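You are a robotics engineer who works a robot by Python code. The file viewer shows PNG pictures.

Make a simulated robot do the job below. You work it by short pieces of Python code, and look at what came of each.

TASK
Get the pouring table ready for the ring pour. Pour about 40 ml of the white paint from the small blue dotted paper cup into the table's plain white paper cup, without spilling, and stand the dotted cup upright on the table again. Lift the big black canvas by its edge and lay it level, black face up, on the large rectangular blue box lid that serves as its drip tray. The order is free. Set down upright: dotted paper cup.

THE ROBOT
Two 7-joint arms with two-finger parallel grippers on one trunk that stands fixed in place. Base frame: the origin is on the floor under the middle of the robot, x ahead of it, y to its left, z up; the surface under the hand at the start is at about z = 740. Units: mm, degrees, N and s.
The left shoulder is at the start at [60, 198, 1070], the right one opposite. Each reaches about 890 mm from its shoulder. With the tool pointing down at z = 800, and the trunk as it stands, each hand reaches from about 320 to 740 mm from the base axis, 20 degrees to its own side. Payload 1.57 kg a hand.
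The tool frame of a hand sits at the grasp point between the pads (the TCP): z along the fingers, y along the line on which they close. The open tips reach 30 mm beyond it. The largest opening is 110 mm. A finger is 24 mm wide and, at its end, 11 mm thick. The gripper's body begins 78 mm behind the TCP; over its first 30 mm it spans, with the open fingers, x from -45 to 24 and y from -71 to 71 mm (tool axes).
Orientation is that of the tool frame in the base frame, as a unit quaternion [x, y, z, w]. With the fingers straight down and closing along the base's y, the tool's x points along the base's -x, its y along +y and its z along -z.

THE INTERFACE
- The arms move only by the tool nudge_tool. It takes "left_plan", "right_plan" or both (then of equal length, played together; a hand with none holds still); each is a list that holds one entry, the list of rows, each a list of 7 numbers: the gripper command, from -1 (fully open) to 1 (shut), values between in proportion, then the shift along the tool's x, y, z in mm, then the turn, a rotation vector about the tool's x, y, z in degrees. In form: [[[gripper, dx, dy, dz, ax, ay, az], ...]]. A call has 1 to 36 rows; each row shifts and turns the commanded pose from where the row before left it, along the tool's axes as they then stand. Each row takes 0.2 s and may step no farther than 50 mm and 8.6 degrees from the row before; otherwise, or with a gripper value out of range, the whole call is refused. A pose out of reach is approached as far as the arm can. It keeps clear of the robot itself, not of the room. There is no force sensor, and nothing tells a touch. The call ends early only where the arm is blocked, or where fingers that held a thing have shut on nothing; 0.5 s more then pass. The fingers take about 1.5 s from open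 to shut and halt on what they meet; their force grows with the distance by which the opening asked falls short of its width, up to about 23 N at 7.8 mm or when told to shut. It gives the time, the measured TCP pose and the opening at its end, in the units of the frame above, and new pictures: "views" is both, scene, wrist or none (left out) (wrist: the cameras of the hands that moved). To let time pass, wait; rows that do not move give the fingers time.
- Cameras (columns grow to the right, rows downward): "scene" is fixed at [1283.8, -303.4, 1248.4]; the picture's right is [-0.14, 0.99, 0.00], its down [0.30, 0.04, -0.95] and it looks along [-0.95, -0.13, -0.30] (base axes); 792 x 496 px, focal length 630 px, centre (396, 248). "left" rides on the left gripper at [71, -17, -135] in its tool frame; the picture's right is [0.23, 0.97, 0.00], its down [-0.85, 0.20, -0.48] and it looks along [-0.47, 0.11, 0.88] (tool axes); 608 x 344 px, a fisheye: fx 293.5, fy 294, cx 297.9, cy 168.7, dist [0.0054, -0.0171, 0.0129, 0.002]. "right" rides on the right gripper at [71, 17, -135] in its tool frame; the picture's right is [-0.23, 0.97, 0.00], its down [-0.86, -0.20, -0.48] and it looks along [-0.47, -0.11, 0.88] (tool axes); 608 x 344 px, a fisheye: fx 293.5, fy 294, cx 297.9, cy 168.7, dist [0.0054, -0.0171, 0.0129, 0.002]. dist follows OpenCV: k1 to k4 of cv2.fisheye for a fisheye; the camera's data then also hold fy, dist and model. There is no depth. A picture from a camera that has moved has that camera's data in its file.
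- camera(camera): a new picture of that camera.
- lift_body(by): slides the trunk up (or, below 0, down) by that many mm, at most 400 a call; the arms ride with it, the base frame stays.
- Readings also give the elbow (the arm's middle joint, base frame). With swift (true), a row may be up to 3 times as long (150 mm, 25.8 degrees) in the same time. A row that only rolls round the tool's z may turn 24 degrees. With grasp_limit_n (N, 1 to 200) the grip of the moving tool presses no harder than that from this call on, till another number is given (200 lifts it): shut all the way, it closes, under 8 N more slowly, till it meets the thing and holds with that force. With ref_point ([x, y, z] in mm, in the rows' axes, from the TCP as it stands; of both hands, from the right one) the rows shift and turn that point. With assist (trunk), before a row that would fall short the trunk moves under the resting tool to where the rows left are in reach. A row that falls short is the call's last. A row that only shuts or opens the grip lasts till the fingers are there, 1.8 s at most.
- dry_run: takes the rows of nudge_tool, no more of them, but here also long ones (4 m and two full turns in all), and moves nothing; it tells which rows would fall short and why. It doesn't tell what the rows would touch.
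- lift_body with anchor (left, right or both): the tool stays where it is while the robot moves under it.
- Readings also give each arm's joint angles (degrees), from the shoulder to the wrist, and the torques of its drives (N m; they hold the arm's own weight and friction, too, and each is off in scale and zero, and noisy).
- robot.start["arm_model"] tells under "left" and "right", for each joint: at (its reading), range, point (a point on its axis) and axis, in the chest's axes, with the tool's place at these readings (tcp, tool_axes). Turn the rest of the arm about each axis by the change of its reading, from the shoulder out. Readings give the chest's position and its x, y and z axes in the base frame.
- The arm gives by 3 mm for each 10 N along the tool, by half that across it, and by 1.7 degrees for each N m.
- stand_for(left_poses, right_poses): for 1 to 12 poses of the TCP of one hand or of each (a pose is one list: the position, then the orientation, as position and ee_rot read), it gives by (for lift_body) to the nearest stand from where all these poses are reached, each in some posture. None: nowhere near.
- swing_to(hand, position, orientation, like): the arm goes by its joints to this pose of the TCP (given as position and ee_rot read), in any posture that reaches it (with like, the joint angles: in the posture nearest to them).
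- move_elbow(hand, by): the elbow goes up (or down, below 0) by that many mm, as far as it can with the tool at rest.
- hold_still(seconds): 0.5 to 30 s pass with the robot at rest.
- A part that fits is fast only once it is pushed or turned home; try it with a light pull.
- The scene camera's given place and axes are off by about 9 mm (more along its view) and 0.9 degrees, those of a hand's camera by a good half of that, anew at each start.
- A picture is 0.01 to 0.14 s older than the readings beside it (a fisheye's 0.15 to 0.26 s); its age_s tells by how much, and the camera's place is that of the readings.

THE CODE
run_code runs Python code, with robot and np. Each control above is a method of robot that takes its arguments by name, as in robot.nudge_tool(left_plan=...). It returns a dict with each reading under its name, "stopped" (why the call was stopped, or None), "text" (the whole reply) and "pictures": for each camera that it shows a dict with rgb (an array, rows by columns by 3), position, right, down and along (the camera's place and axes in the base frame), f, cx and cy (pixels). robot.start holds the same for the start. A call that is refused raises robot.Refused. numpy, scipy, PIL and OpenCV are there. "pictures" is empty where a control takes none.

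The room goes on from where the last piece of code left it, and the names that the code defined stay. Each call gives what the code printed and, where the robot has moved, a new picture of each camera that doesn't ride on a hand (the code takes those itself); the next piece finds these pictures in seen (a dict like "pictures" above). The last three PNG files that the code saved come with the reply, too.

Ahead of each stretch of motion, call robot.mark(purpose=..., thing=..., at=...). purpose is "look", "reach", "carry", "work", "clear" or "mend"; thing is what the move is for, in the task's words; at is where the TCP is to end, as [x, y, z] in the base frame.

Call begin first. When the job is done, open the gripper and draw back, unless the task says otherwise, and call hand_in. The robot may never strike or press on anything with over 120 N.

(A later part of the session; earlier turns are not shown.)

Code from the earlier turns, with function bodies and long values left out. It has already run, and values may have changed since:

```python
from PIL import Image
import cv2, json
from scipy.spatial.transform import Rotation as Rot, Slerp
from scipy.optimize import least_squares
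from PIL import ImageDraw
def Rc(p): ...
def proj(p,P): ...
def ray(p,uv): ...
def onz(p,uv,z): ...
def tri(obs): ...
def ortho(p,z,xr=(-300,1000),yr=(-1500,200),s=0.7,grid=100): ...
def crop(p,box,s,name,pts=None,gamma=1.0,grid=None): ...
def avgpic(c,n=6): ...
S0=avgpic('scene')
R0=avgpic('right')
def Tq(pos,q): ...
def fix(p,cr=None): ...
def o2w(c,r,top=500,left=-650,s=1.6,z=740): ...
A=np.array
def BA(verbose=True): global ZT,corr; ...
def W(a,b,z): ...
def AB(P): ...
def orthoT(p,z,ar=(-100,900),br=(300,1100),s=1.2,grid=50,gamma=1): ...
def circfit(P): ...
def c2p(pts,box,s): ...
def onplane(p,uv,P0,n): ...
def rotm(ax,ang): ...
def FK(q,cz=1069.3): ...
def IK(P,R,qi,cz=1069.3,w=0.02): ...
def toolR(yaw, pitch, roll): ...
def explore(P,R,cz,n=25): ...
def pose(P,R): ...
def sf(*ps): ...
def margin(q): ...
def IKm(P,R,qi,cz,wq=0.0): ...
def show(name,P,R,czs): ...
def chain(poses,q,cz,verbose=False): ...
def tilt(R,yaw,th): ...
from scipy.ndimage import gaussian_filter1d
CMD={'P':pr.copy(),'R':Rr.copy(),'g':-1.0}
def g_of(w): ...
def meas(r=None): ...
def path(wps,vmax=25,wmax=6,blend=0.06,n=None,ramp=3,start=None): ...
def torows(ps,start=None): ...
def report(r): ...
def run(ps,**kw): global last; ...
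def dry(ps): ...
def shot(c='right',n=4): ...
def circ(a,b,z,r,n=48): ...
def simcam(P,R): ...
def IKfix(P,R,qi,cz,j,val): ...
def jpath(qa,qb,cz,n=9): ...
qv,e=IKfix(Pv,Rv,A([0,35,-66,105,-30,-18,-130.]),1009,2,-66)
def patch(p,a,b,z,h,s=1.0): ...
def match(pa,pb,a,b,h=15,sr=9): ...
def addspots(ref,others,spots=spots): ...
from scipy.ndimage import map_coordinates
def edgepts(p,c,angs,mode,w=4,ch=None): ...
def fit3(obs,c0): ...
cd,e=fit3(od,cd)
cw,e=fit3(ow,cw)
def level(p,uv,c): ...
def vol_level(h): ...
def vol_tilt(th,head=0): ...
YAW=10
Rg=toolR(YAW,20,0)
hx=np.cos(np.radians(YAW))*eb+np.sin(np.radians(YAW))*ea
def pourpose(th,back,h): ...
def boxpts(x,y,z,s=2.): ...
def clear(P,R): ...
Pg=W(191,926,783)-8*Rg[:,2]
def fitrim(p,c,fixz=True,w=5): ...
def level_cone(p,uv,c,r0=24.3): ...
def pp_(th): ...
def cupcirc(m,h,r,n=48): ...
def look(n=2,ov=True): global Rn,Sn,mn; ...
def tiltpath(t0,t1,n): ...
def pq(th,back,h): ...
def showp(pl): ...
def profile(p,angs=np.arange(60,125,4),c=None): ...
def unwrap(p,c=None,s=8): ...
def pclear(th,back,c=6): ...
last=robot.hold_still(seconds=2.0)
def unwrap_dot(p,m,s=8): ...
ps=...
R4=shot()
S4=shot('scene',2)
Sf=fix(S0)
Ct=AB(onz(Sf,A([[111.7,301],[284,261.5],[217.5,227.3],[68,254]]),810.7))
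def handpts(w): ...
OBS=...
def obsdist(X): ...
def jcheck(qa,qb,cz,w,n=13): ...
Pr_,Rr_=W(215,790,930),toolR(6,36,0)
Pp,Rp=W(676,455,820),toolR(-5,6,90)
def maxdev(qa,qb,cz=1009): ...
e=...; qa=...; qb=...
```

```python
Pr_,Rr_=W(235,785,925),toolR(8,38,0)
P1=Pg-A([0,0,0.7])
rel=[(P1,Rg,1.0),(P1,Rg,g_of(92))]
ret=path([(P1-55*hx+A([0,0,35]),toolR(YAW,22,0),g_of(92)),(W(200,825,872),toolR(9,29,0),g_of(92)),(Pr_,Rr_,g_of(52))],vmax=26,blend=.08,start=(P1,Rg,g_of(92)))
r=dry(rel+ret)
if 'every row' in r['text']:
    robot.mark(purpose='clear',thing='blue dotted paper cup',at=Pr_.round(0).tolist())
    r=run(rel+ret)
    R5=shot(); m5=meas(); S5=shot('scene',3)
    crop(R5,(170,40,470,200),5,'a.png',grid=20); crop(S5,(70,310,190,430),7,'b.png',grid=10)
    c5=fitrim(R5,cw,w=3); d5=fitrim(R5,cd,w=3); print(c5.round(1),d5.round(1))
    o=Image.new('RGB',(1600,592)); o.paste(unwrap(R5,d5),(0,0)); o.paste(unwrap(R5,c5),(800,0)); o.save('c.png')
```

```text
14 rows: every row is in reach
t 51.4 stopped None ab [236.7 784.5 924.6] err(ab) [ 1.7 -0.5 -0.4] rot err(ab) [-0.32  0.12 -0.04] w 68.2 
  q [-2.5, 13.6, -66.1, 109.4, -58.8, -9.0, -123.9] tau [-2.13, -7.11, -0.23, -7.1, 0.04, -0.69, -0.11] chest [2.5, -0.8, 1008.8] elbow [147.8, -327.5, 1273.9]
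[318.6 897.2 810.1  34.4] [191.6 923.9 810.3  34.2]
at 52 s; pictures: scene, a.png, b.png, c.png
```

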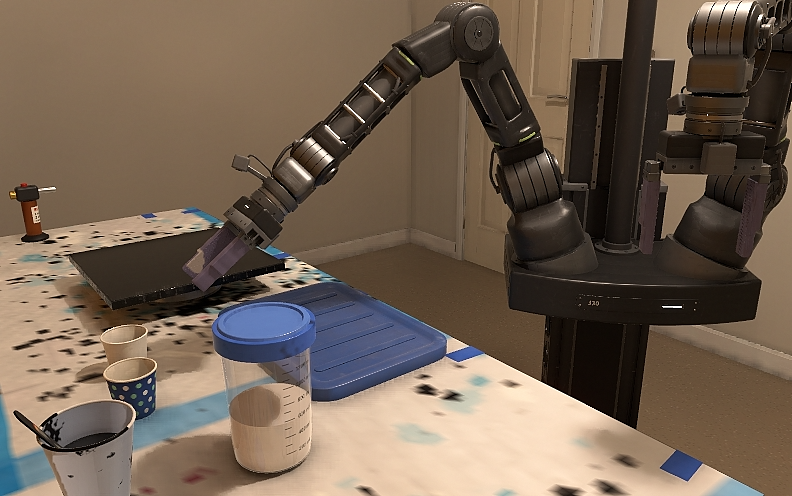

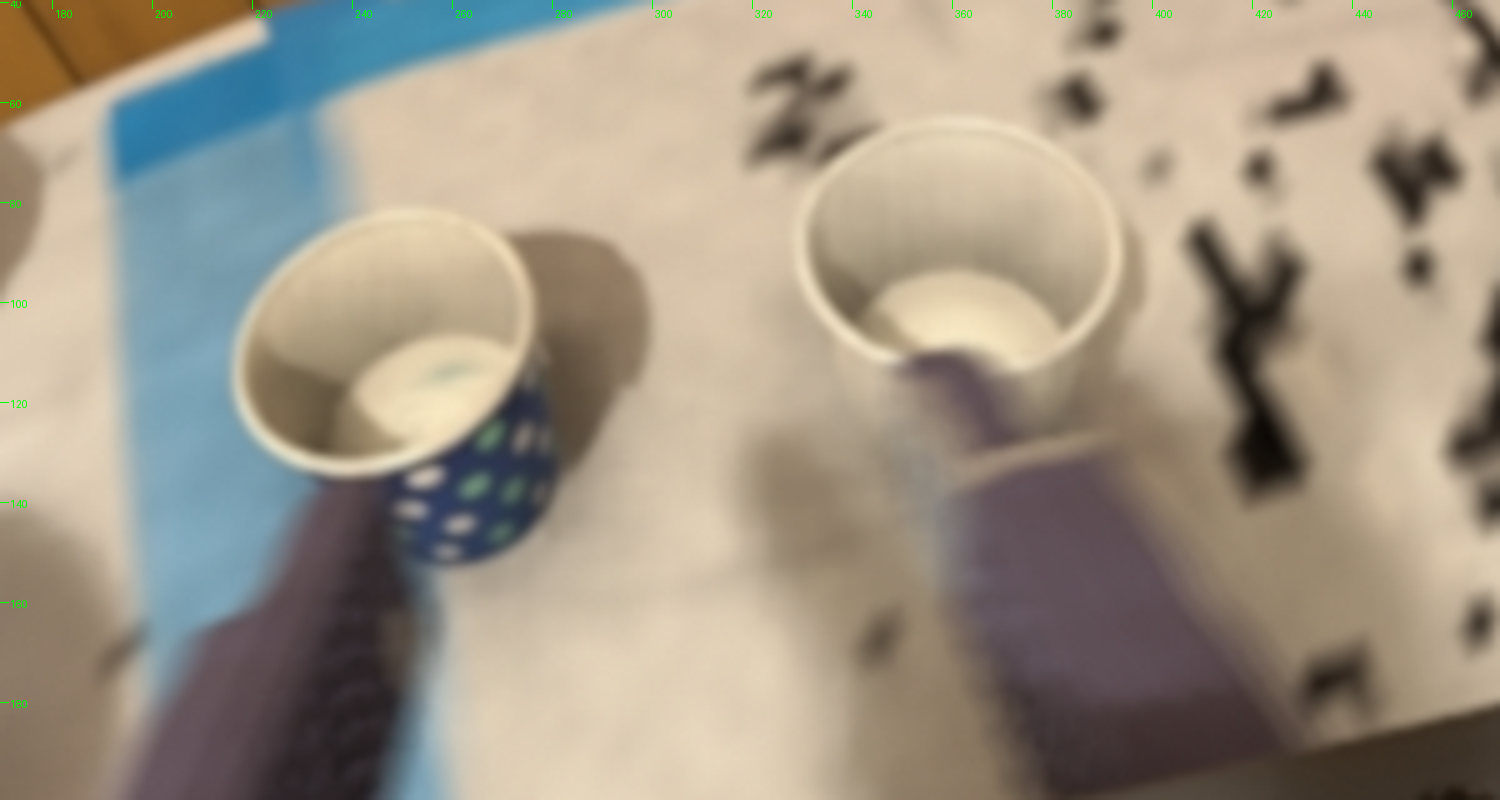

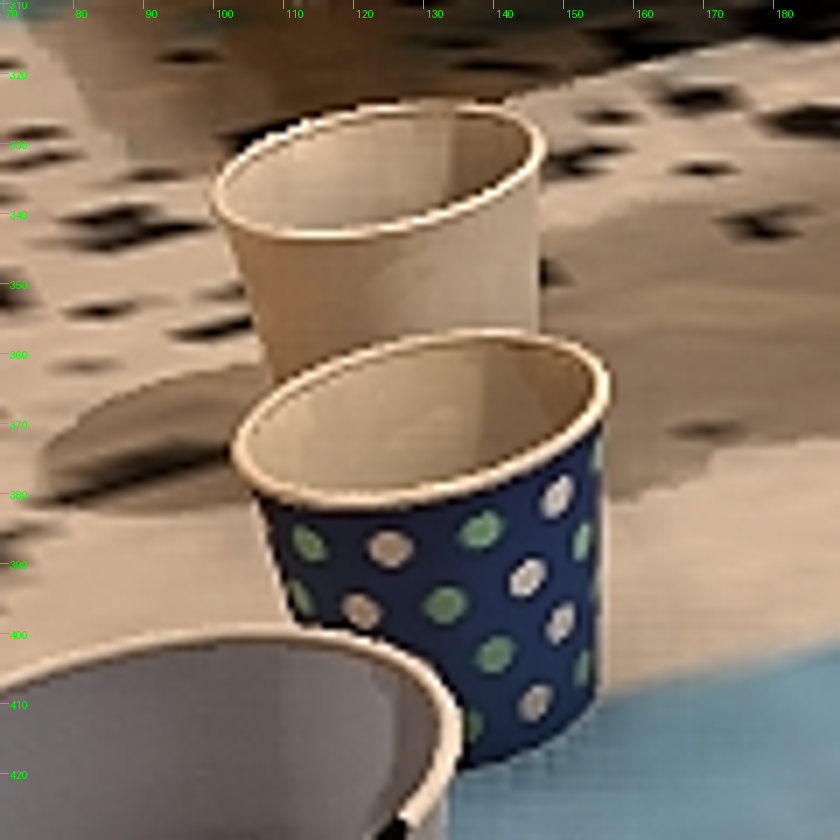

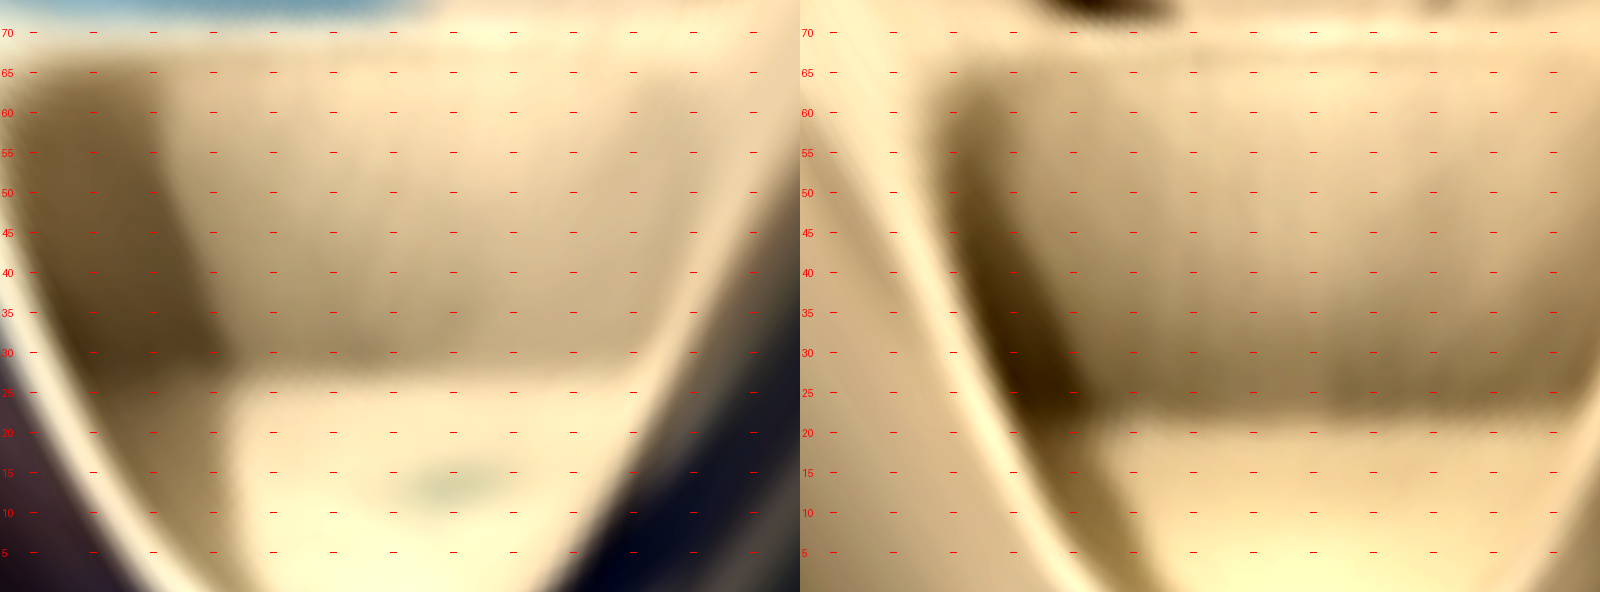

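```python
qa=A(last['right_joint angles'])
Pb_,Rb_=W(645,445,868),toolR(4,14,90)
qb,e=IKm(Pb_,Rb_,A([-35,-65,-122,70,44,62,150.]),1009); print(qb.round(0),e,maxdev(qa,qb)); jcheck(qa,qb,1009,52,9)
assert maxdev(qa,qb)<197
robot.mark(purpose='reach',thing='big black canvas',at=W(668,532,803).round(0).tolist())
pp=pose(Pb_,Rb_)
last=robot.swing_to(hand='right',position=pp[:3],orientation=pp[3:],like=qb.tolist())
CMD.update(P=Pb_,R=Rb_); report(last)
R6=shot(); S6=shot('scene'); m6=meas()
crop(R6,(0,0,608,344),2,None,gamma=.7).rotate(-90,expand=True).save('a.png')
```

```text
[ -12.  -59. -118.   80.   52.   54.  143.] 0.0034849389504505676 129.99255150610446
   tcp [236. 783. 927.] dev 0.0 z [ 0.1  0.8 -0.6] el [ 127.  336. 1278.] {'table': 158, 'canvas': 214, 'lid': 157, 'cups': 103, 'jar': 125}
   tcp [347. 763. 981.] dev 85.0 z [ 0.3  0.8 -0.6] el [ 167.  304. 1286.] {'table': 194, 'canvas': 162, 'lid': 178, 'cups': 157, 'jar': 241}
   tcp [ 442.  715. 1003.] dev 125.0 z [ 0.4  0.7 -0.6] el [ 208.  271. 1286.] {'table': 213, 'canvas': 144, 'lid': 191, 'cups': 209, 'jar': 336}
   tcp [513. 656. 996.] dev 128.0 z [ 0.4  0.6 -0.7] el [ 246.  237. 1276.] {'table': 216, 'canvas': 146, 'lid': 203, 'cups': 267, 'jar': 410}
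   tcp [558. 601. 972.] dev 107.0 z [ 0.3  0.6 -0.7] el [ 282.  203. 1258.] {'table': 187, 'canvas': 116, 'lid': 220, 'cups': 318, 'jar': 437}
   tcp [584. 555. 943.] dev 77.0 z [ 0.2  0.7 -0.7] el [ 314.  171. 1232.] {'table': 153, 'canvas': 83, 'lid': 191, 'cups': 375, 'jar': 497}
   tcp [603. 518. 916.] dev 49.0 z [ 0.1  0.8 -0.6] el [ 340.  140. 1198.] {'table': 140, 'canvas': 70, 'lid': 184, 'cups': 388, 'jar': 554}
   tcp [622. 484. 893.] dev 25.0 z [ 0.   0.9 -0.4] el [ 361.  113. 1158.] {'table': 109, 'canvas': 47, 'lid': 203, 'cups': 420, 'jar': 584}
   tcp [645. 445. 868.] dev 0.0 z [ 0.1  1.  -0.2] el [ 375.   89. 1113.] {'table': 84, 'canvas': 57, 'lid': 204, 'cups': 476, 'jar': 643}
t 58.1 stopped None ab [645.4 444.7 867.9] err(ab) [ 0.4 -0.3 -0.1] rot err(ab) [ 0.08  0.08 -0.06] w 53.8 
  q [-10.9, -59.9, -116.8, 81.0, 51.5, 53.7, 143.5] tau [5.64, 15.58, 6.21, -4.39, 0.85, 0.49, -0.23] chest [-0.6, -0.7, 1008.8] elbow [-205.6, -323.8, 1112.4]
at 58 s; pictures: scene, a.png
```

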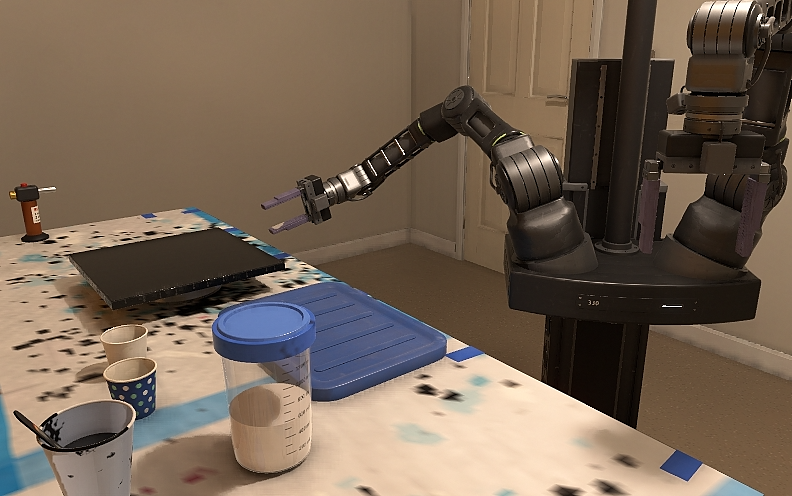

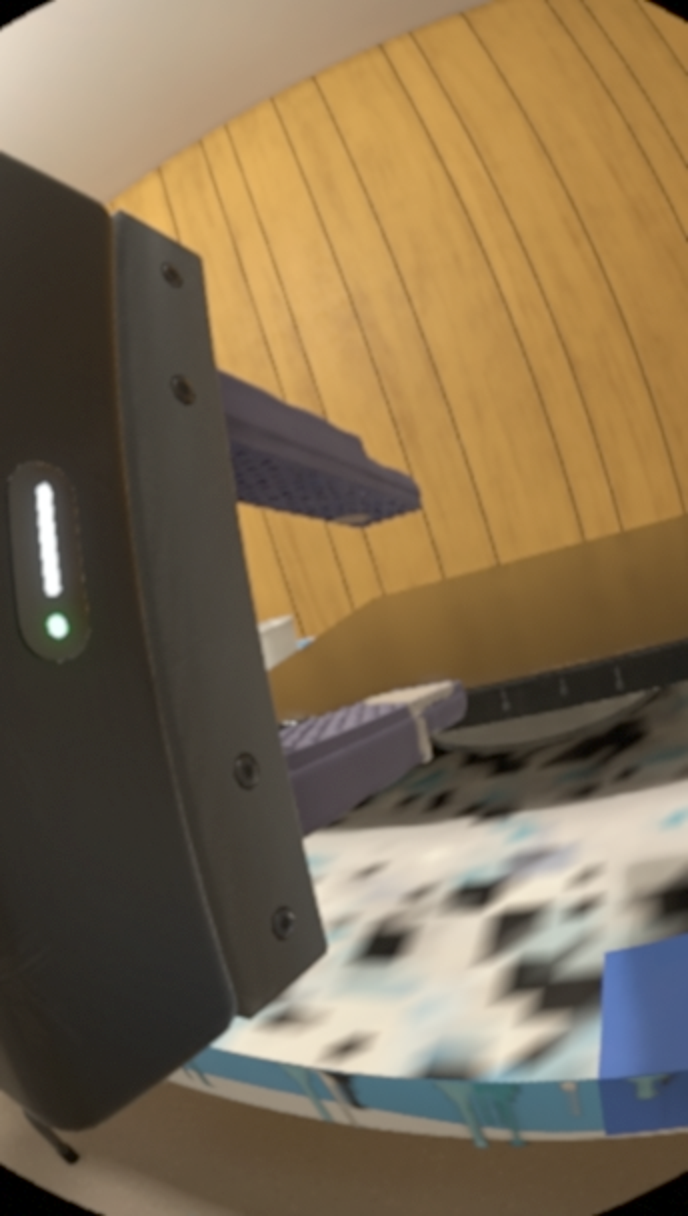

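```python
def line(p0,p1,n=40): return W(*np.linspace(p0,p1,n).T)
def overlay_canvas(p,name,box=(150,0,608,230),s=4,gamma=.6):
    X=np.concatenate([line((473,524,810.7),(823,525,810.7)),line((473,524,794.7),(823,525,794.7)),line((473,876,810.7),(823,876,810.7)),line((473,524,810.7),(473,876,810.7)),line((500,392,ZT),(800,392,ZT)),circ(648,700,ZT,95)])
    crop(p,box,s,None,pts=proj(fix(p),X),gamma=gamma).rotate(-90,expand=True).save(name)
overlay_canvas(R6,'a.png',s=3)
print('tape corner',AB(tri([(fix(R6),A([475.5,41.0])),(fix(S0),A([272.5,255.7]))])[0]).round(1),AB(onz(fix(R6),A([[475.5,41.0],[538,43.5],[523,237]]),ZT)).round(1).tolist())
for ag,yaw in ((660,-8),(670,-5),(680,-3)):
    ap=ag-648+233
    ps=[(W(ag,475,808),toolR(yaw+3,5,90)),(W(ag,534,803),toolR(yaw,5,90)),(W(ag,530,840),toolR(yaw,-3,90)),(W(ag-270,430,840),toolR(yaw,-3,90)),(W(ap,392,795),toolR(yaw,-3,90)),(W(ap,392,770),toolR(yaw,0,90)),(W(ap+40,330,770),toolR(yaw,0,90))]
    dry([(p,R,0) for p,R in ps])
```

```text
tape corner [688.2 438.3 747.6] [[685.4, 439.9, 740.5], [686.2, 391.4, 740.5], [562.7, 390.8, 740.5]]
7 rows: every row is in reach
7 rows: every row is in reach
7 rows: every row is in reach
at 58 s; pictures: scene, a.png
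```

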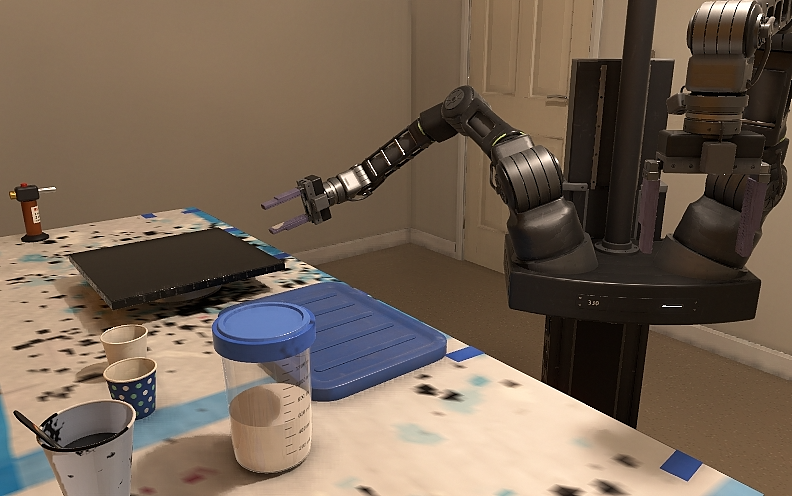

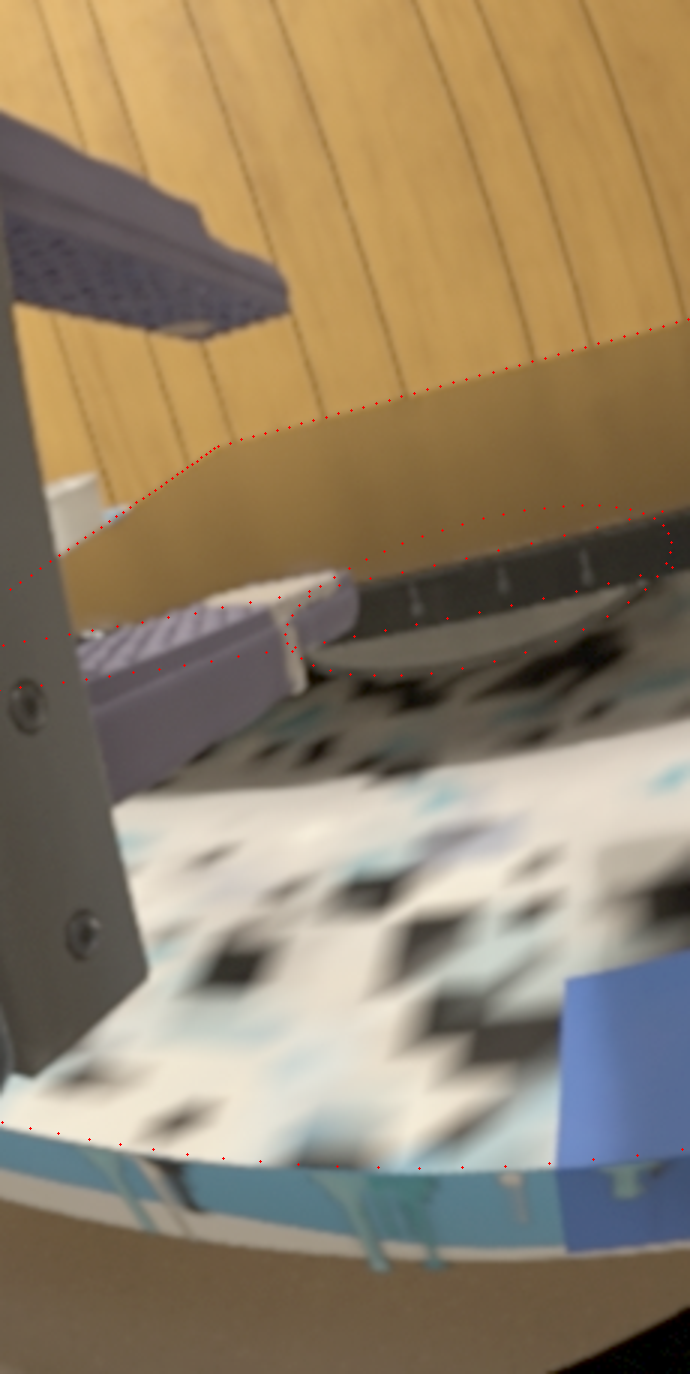

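```python
YC=-6; AG=663
ps=path([(W(657,458,818),toolR(-3,6,90),g_of(46)),(W(AG+4,484,804),toolR(YC,4,90),g_of(42))],vmax=15,wmax=3,blend=.1)
r=dry(ps)
if 'every row' in r['text']:
    r=run(ps)
    R7=shot(); S7=shot('scene'); m7=meas()
    overlay_canvas(R7,'a.png',box=(220,0,480,220),s=5,gamma=.5)
    crop(S7,(190,190,370,290),7,'b.png',gamma=.7,grid=10,pts=proj(fix(S7),A([m7[0]+m7[1]@A([-12,sy,29]) for sy in (-32,-21,21,32)])))
```

```text
9 rows: every row is in reach
t 60.6 stopped None ab [667.2 483.9 804.7] err(ab) [ 0.2 -0.1  0.7] rot err(ab) [-0.13 -0.02 -0.05] w 41.6 
  q [-33.9, -79.6, -121.3, 42.7, 43.4, 74.0, 148.9] tau [4.38, 19.15, 5.15, -4.41, 1.0, 0.54, -0.14] chest [-0.6, -0.9, 1008.8] elbow [-174.1, -392.8, 976.6]
at 61 s; pictures: scene, a.png, b.png
```

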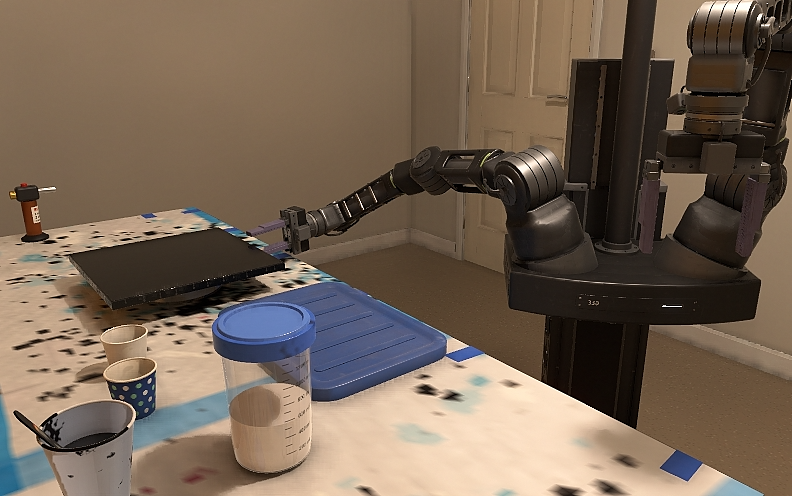

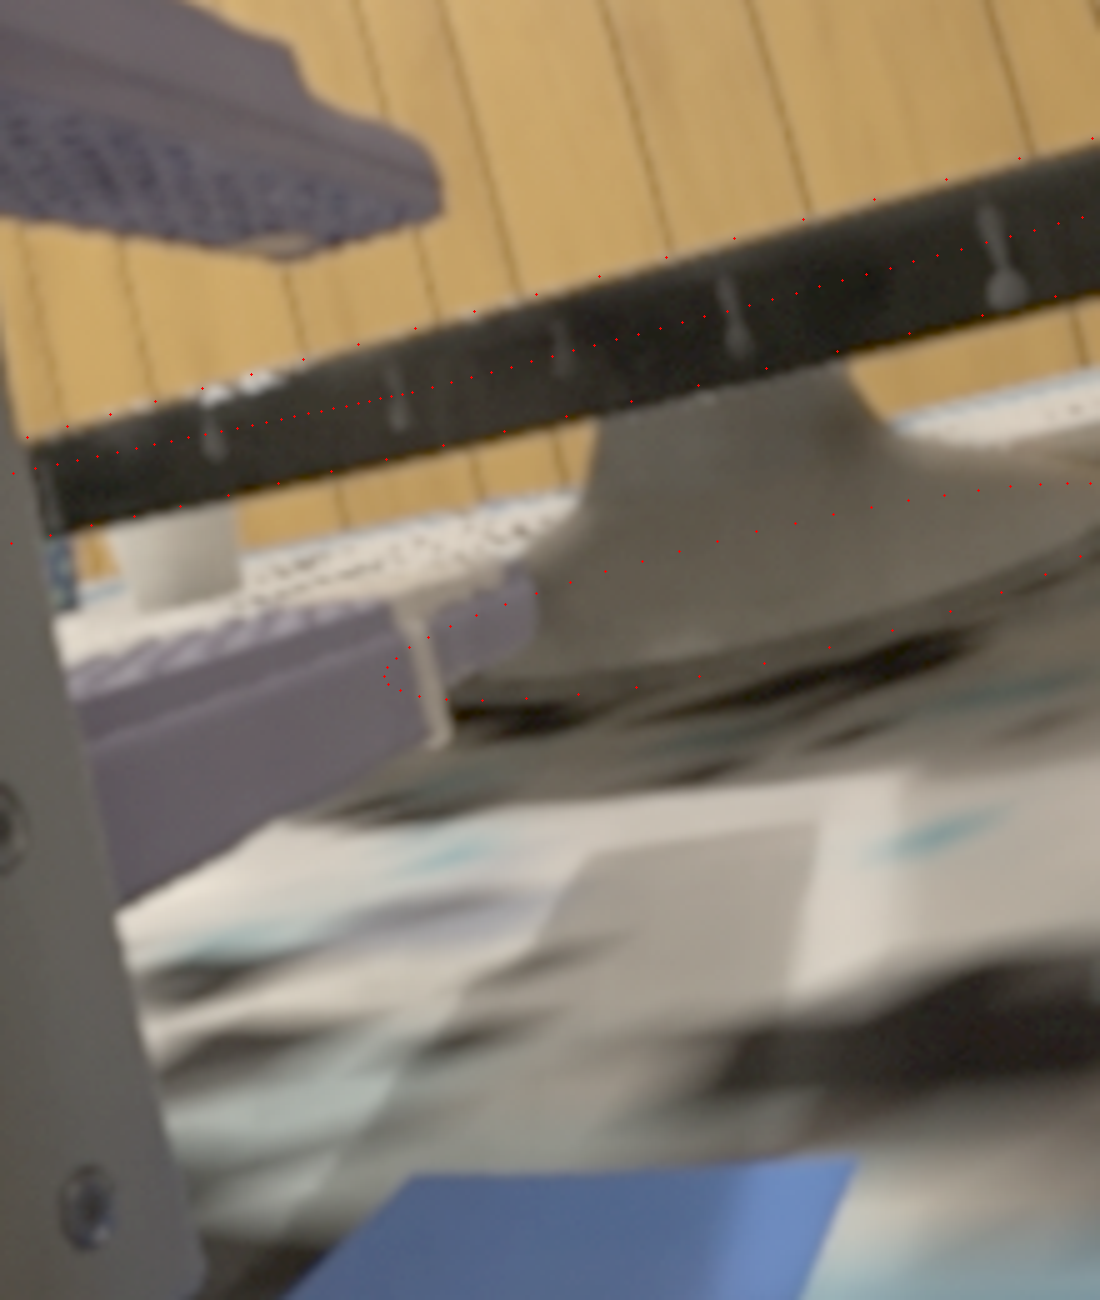

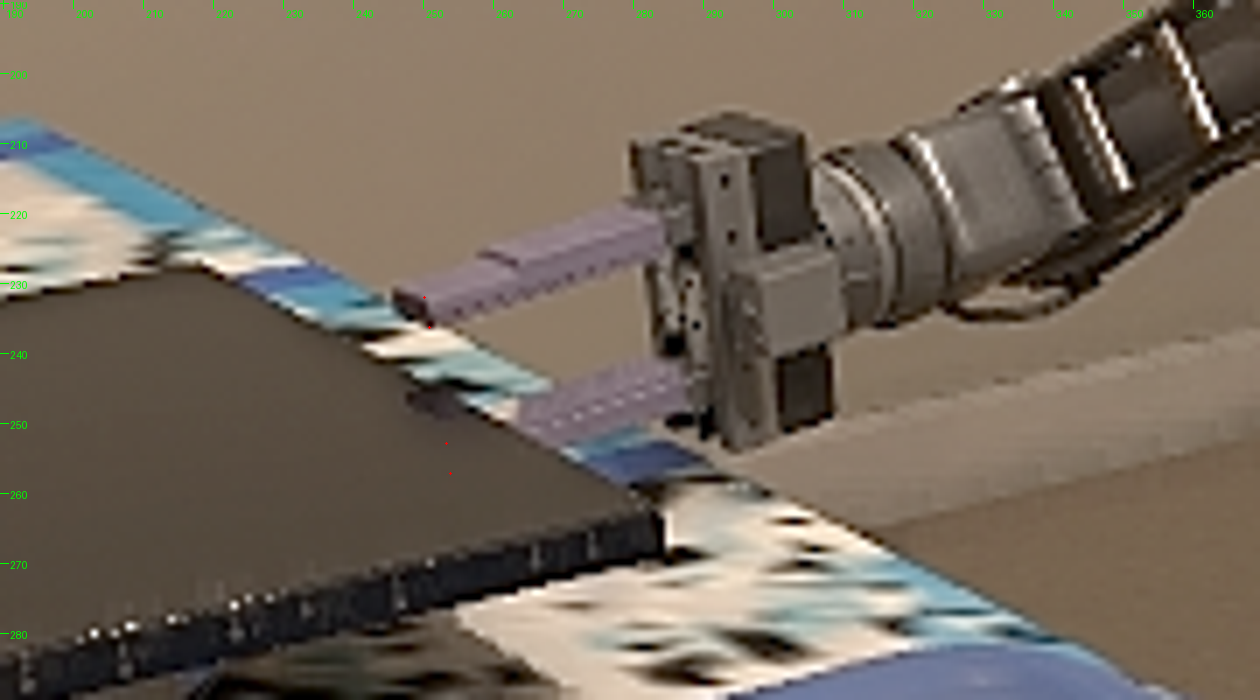

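```python
def front(p,b=524,ar=(540,790),zr=(780,825),s=6):
    Z,Aa=np.meshgrid(np.arange(zr[1],zr[0],-1/s),np.arange(ar[0],ar[1],1/s),indexing='ij')
    uv=proj(fix(p),W(Aa,np.full_like(Z,b),Z)).astype(np.float32)
    im=cv2.remap(p['rgb'],uv[...,0],uv[...,1],cv2.INTER_CUBIC); im=Image.fromarray((255*(im/255.)**.45).astype(np.uint8)); d=ImageDraw.Draw(im)
    for a in range(ar[0],ar[1],10): d.line([((a-ar[0])*s,0),((a-ar[0])*s,8)],fill=(255,0,0)); d.text(((a-ar[0])*s+2,8),str(a),fill=(255,0,0))
    for z in range(zr[0],zr[1],5): d.line([(0,(zr[1]-z)*s),(8,(zr[1]-z)*s)],fill=(255,0,0)); d.text((10,(zr[1]-z)*s-5),str(z),fill=(255,0,0))
    return im
o=Image.new('RGB',(1500,540)); o.paste(front(R6),(0,0)); o.paste(front(R7),(0,270)); o.save('a.png')
print(AB(fix(R6)['position']),AB(fix(R7)['position']))
for p in (R6,R7):
    g=p['rgb'].astype(float).mean(2); zs=np.arange(788,818,.1)
    for a in (690,705,720,735):
        uv=proj(fix(p),W(np.full(len(zs),a*1.),np.full(len(zs),524.),zs)); v=np.gradient(gaussian_filter1d(map_coordinates(g,[uv[:,1],uv[:,0]],order=3),3))
        print(a,'bottom',zs[:130][v[:130].argmin()].round(1),'top',zs[170:][v[170:].argmax()].round(1))
```

```text
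[701.7107389  300.88305239 886.15412241] [750.33163031 351.52093271 798.5070072 ]
690 bottom 793.2 top 810.3
705 bottom 793.4 top 810.3
720 bottom 788.5 top 810.4
735 bottom 788.0 top 805.0
690 bottom 793.6 top 810.2
705 bottom 793.5 top 810.1
720 bottom 793.3 top 810.2
735 bottom 793.3 top 810.1
at 61 s; pictures: a.png
```

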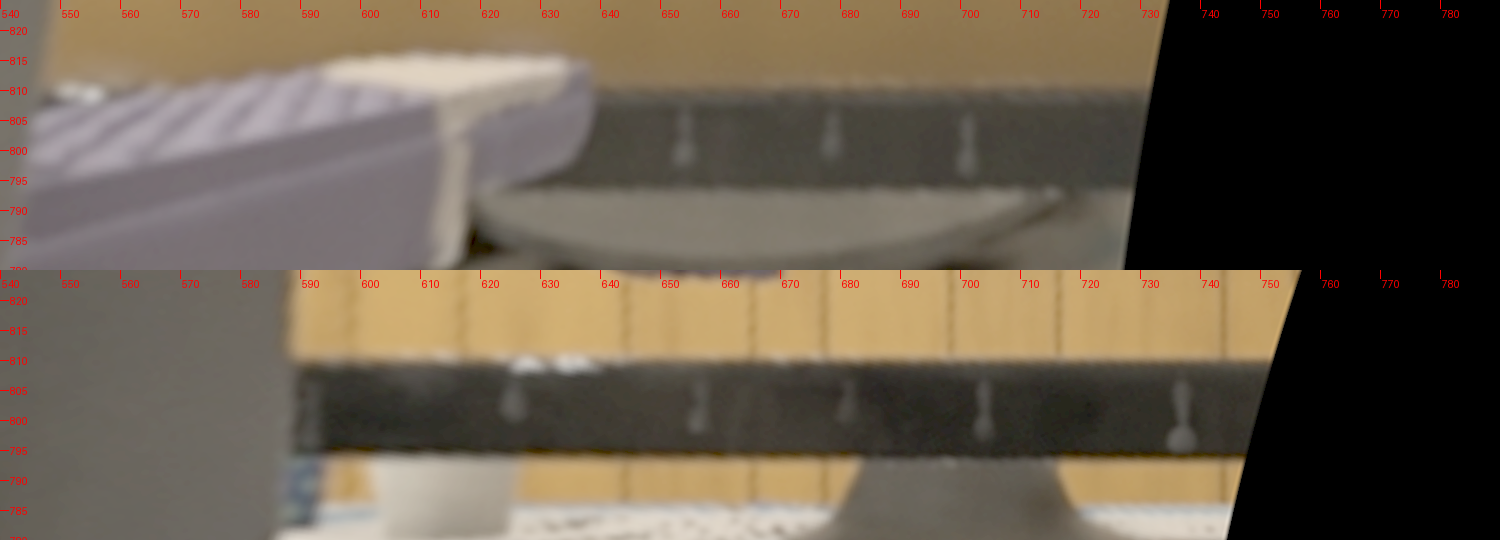

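```python
Pk,Rk=W(AG,525,802.2),toolR(YC,1,90)
ps=path([(Pk,Rk,g_of(34))],vmax=12,wmax=2,ramp=3)
r=dry(ps+[(Pk+A([0,0,50]),toolR(YC,-5,90),1)])
if 'every row' in r['text']:
    r=run(ps,grasp_limit_n=200)
    R8=shot('right',6); m8=meas()
    crop(R8,(250,0,430,220),6,None,gamma=.4).rotate(-90,expand=True).save('a.png')
    front(R8,b=700,ar=(400,860),zr=(740,850),s=3).save('b.png'); print(AB(fix(R8)['position']))
```

```text
8 rows: every row is in reach
t 62.3 stopped None ab [662.6 524.6 803. ] err(ab) [-0.4 -0.4  0.8] rot err(ab) [-0.34 -0.02  0.21] w 35.1 
  q [-39.3, -81.7, -119.5, 38.4, 44.1, 72.8, 148.9] tau [4.83, 20.27, 5.04, -3.56, 1.08, 0.34, -0.2] chest [-0.5, -1.0, 1008.8] elbow [-157.9, -413.2, 961.8]
[746.96170996 393.01723265 791.25627601]
at 62 s; pictures: scene, a.png, b.png
```

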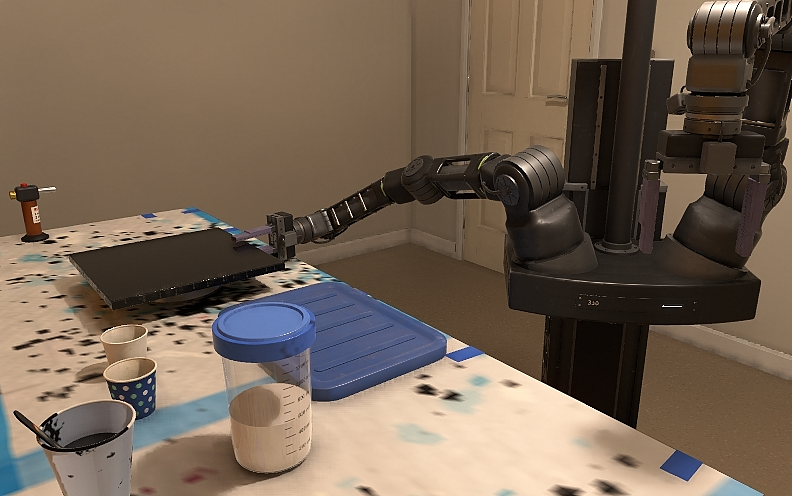

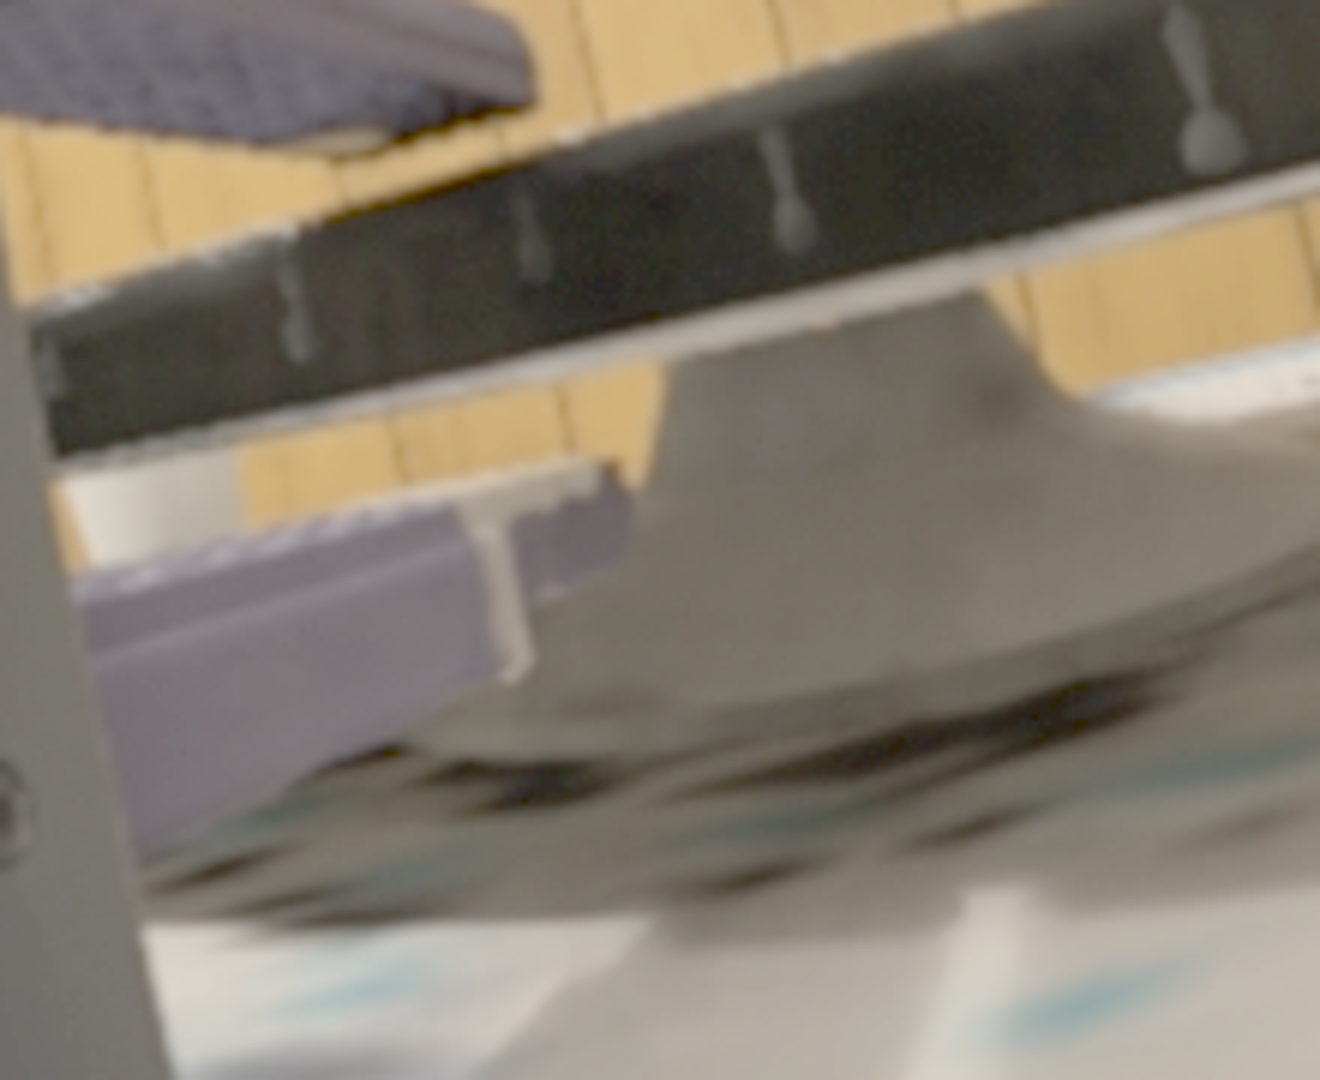

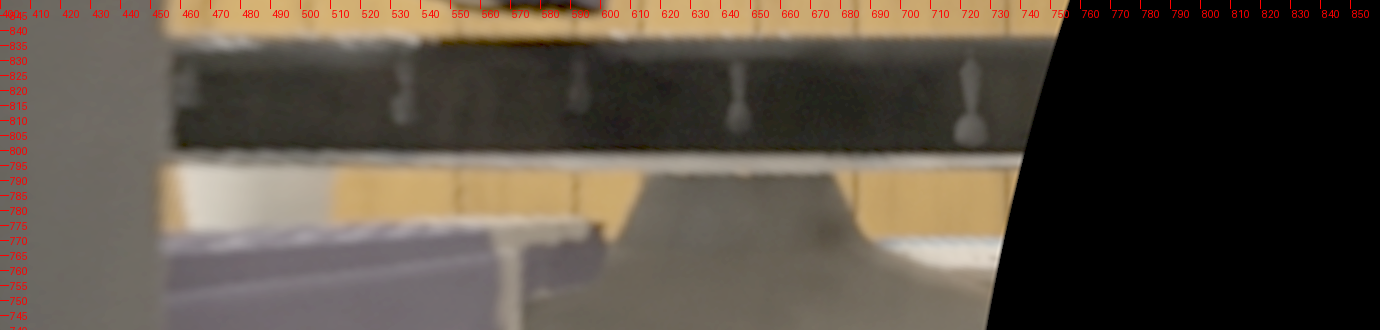

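```python
r=run([(Pk,Rk,1.0)])
m9=meas(); w9=r['right_width']
if 11<w9<19:
    Pl,Rl_=W(AG,525,842),toolR(YC,-3,90)
    robot.mark(purpose='carry',thing='big black canvas',at=W(AG-648+229,392,770).round(0).tolist())
    r=run(path([(Pl,Rl_,1.0)],vmax=7,wmax=1,ramp=3))
R9=shot('right',2); S9=shot('scene',4)
crop(R9,(200,0,520,220),4,None,gamma=.5).rotate(-90,expand=True).save('a.png')
crop(S9,(40,180,340,330),5,'b.png',gamma=0.6,grid=20)
```

```text
t 63.4 stopped None ab [664.  526.4 803.2] err(ab) [1.  1.4 1. ] rot err(ab) [ 0.68 -0.04  0.21] w 17.9 
  q [-39.8, -82.5, -119.0, 37.5, 44.4, 73.4, 148.6] tau [5.52, 20.36, 4.6, -4.2, 0.77, 0.21, -0.14] chest [-0.5, -1.1, 1008.8] elbow [-154.8, -413.4, 951.9]
t 66.1 stopped None ab [663.1 524.5 841.4] err(ab) [ 0.1 -0.5 -0.6] rot err(ab) [-0.29  0.02  0.03] w 17.9 
  q [-35.8, -79.5, -116.0, 43.9, 45.8, 72.2, 148.4] tau [5.0, 21.12, 7.58, -3.96, 2.33, 1.09, -0.24] chest [0.5, -1.6, 1007.8] elbow [-169.7, -405.3, 975.3]
at 66 s; pictures: scene, a.png, b.png
```

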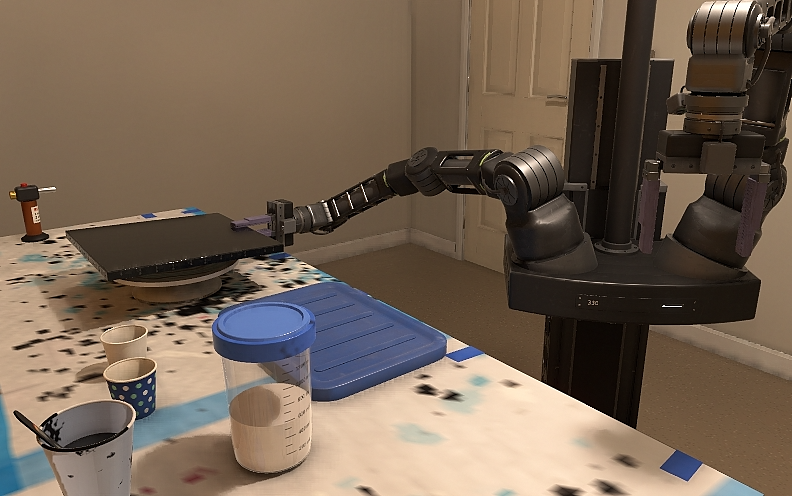

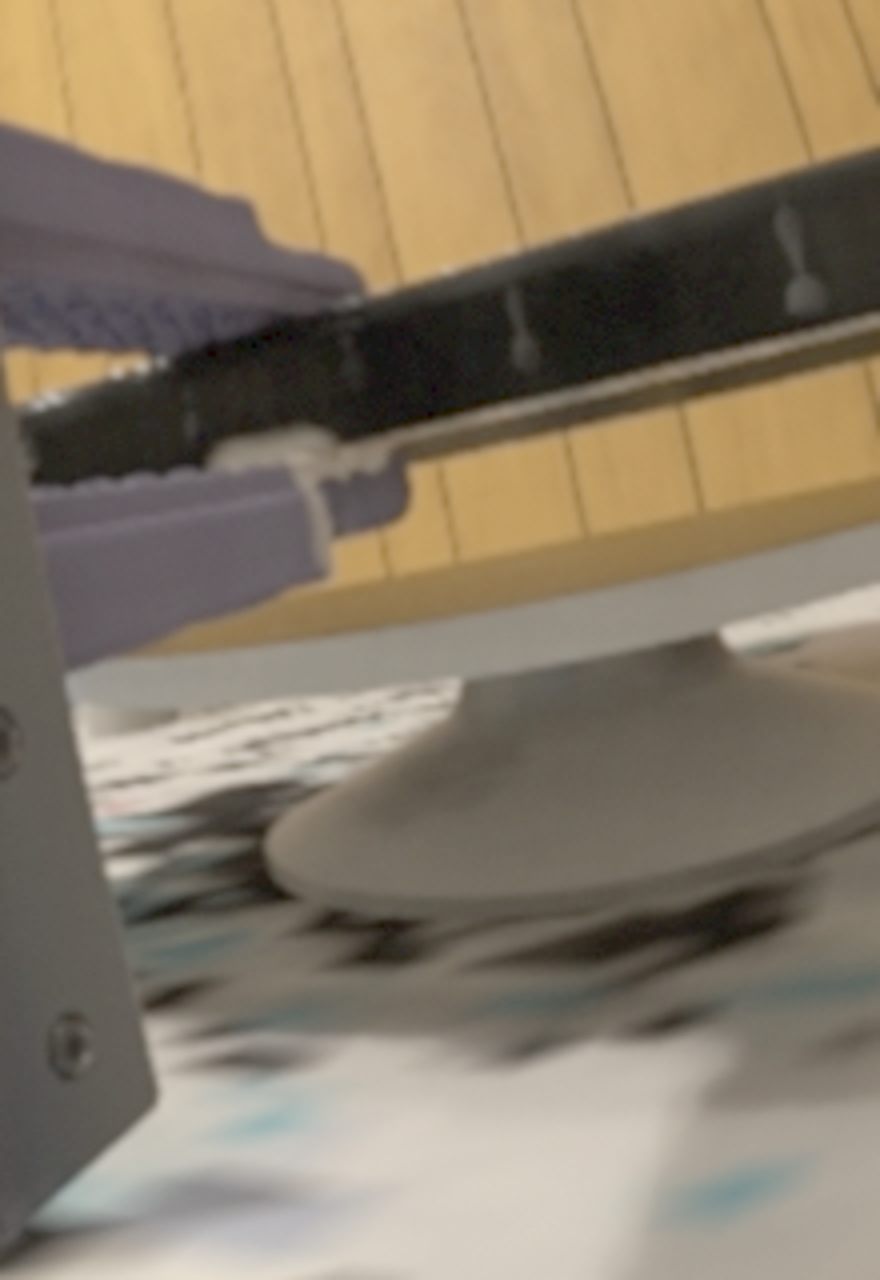

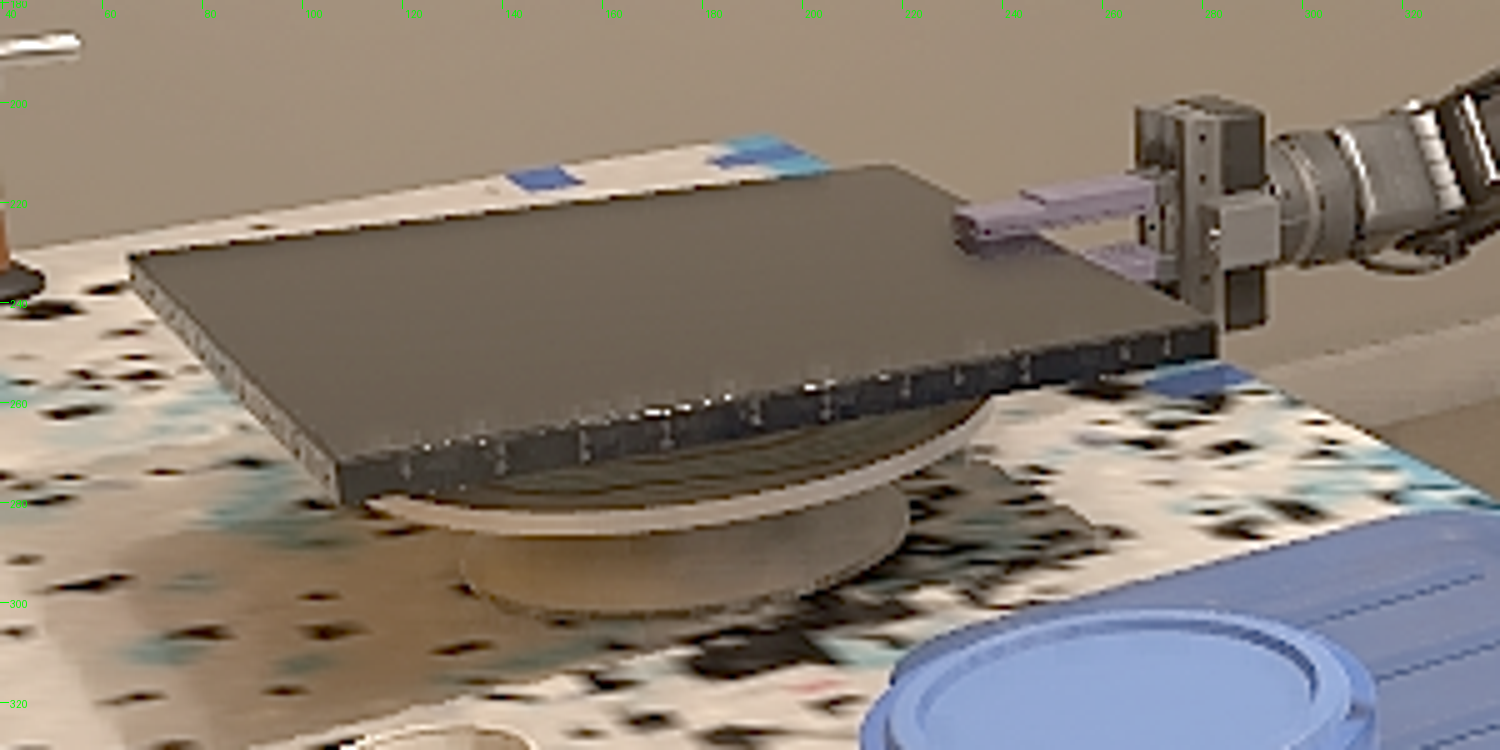

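```python
Sf=fix(S0); Rf=fix(R0)
def canvasfit(uv,x0,prior=None):
    K=A([[-175,175,0],[-175,-175,0],[175,-175,0],[175,175,0.]])
    def pts(x): 
        Y=K@Rot.from_rotvec(np.radians(x[3:])).as_matrix().T+x[:3]; return Y
    def f(x):
        r=(proj(Sf,W(*pts(x).T))-uv).ravel(); r=r[~np.isnan(r)]
        return np.r_[r,(pts(x)[1:3,2].mean()-prior)/1. if prior else 0]
    s=least_squares(f,x0); print('centre/rot',s.x.round(1),'res',s.fun.round(1)); print(pts(s.x).round(0)); return s.x
x=canvasfit(c2p([(338,464),(1216,322),(890,165),(128,256)],(40,180),5),[648,700,855,2,0,0],850.4)
print('left side bottom',AB(onz(Sf,c2p([(700,697),(900,622),(1100,545),(1190,508)],(200,260),5),ZT)).round(1).tolist())
for z in (760,762,764):
    print(z,'scene right',AB(onz(Sf,c2p([(300,194),(450,153),(580,118)],(200,260),5),z))[:,0].round(1),'near',AB(onz(Sf,c2p([(900,205),(1050,283),(1190,357)],(200,260),5),z))[:,1].round(1),'left glint',AB(onz(Sf,c2p([(720,620),(900,555),(1100,480)],(200,260),5),z))[:,0].round(1))
orthoT(Rf,761,(0,460),(370,740),3,grid=20).save('a.png')
AP=AG-648+230
car=path([(W(400,425,843),toolR(YC,-2,90),1),(W(310,400,838),toolR(YC,-2,90),1),(W(AP+6,392,800),toolR(YC,-1,90),1),(W(AP,391,786),toolR(YC,-0.7,90),1)],vmax=21,blend=.04,ramp=5)
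r=dry(car+[(W(AP,393,771),toolR(YC,0,90),1),(W(AP+30,335,770),toolR(YC,0,90),1)])
print([AB(p).round(0).tolist() for p,R,g in car])
```

```text
centre/rot [ 6.437e+02  7.004e+02  8.586e+02  2.600e+00  4.000e-01 -4.000e-01] res [ 0.2 -0.1 -0.3  0.4 -0.3  0.3  0.4  0.   0.3]
[[470. 877. 868.]
 [467. 527. 852.]
 [817. 524. 850.]
 [820. 874. 865.]]
left side bottom [[30.7, 672.4, 740.5], [28.7, 597.9, 740.5], [27.4, 515.8, 740.5], [28.1, 475.2, 740.5]]
760 scene right [430.8 432.7 433.9] near [420.  421.5 423.4] left glint [36.7 34.9 34.2]
762 scene right [426.3 428.1 429.3] near [422.8 424.3 426.2] left glint [33.7 31.9 31.3]
764 scene right [421.7 423.6 424.7] near [425.7 427.2 429.1] left glint [30.8 29.  28.4]
29 rows: every row is in reach
[[662.0, 525.0, 842.0], [658.0, 523.0, 842.0], [648.0, 519.0, 842.0], [633.0, 513.0, 842.0], [614.0, 506.0, 842.0], [594.0, 499.0, 842.0], [574.0, 491.0, 842.0], [555.0, 484.0, 842.0], [535.0, 476.0, 842.0], [516.0, 469.0, 843.0], [496.0, 462.0, 843.0], [476.0, 454.0, 843.0], [457.0, 447.0, 843.0], [437.0, 439.0, 843.0], [418.0, 432.0, 843.0], [398.0, 425.0, 843.0], [378.0, 419.0, 842.0], [358.0, 413.0, 841.0], [338.0, 408.0, 839.0], [318.0, 403.0, 836.0], [299.0, 399.0, 830.0], [282.0, 396.0, 819.0], [265.0, 394.0, 808.0], [254.0, 392.0, 797.0], [248.0, 391.0, 790.0], [245.0, 391.0, 786.0], [245.0, 391.0, 786.0]]
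at 66 s; pictures: scene, a.png
```

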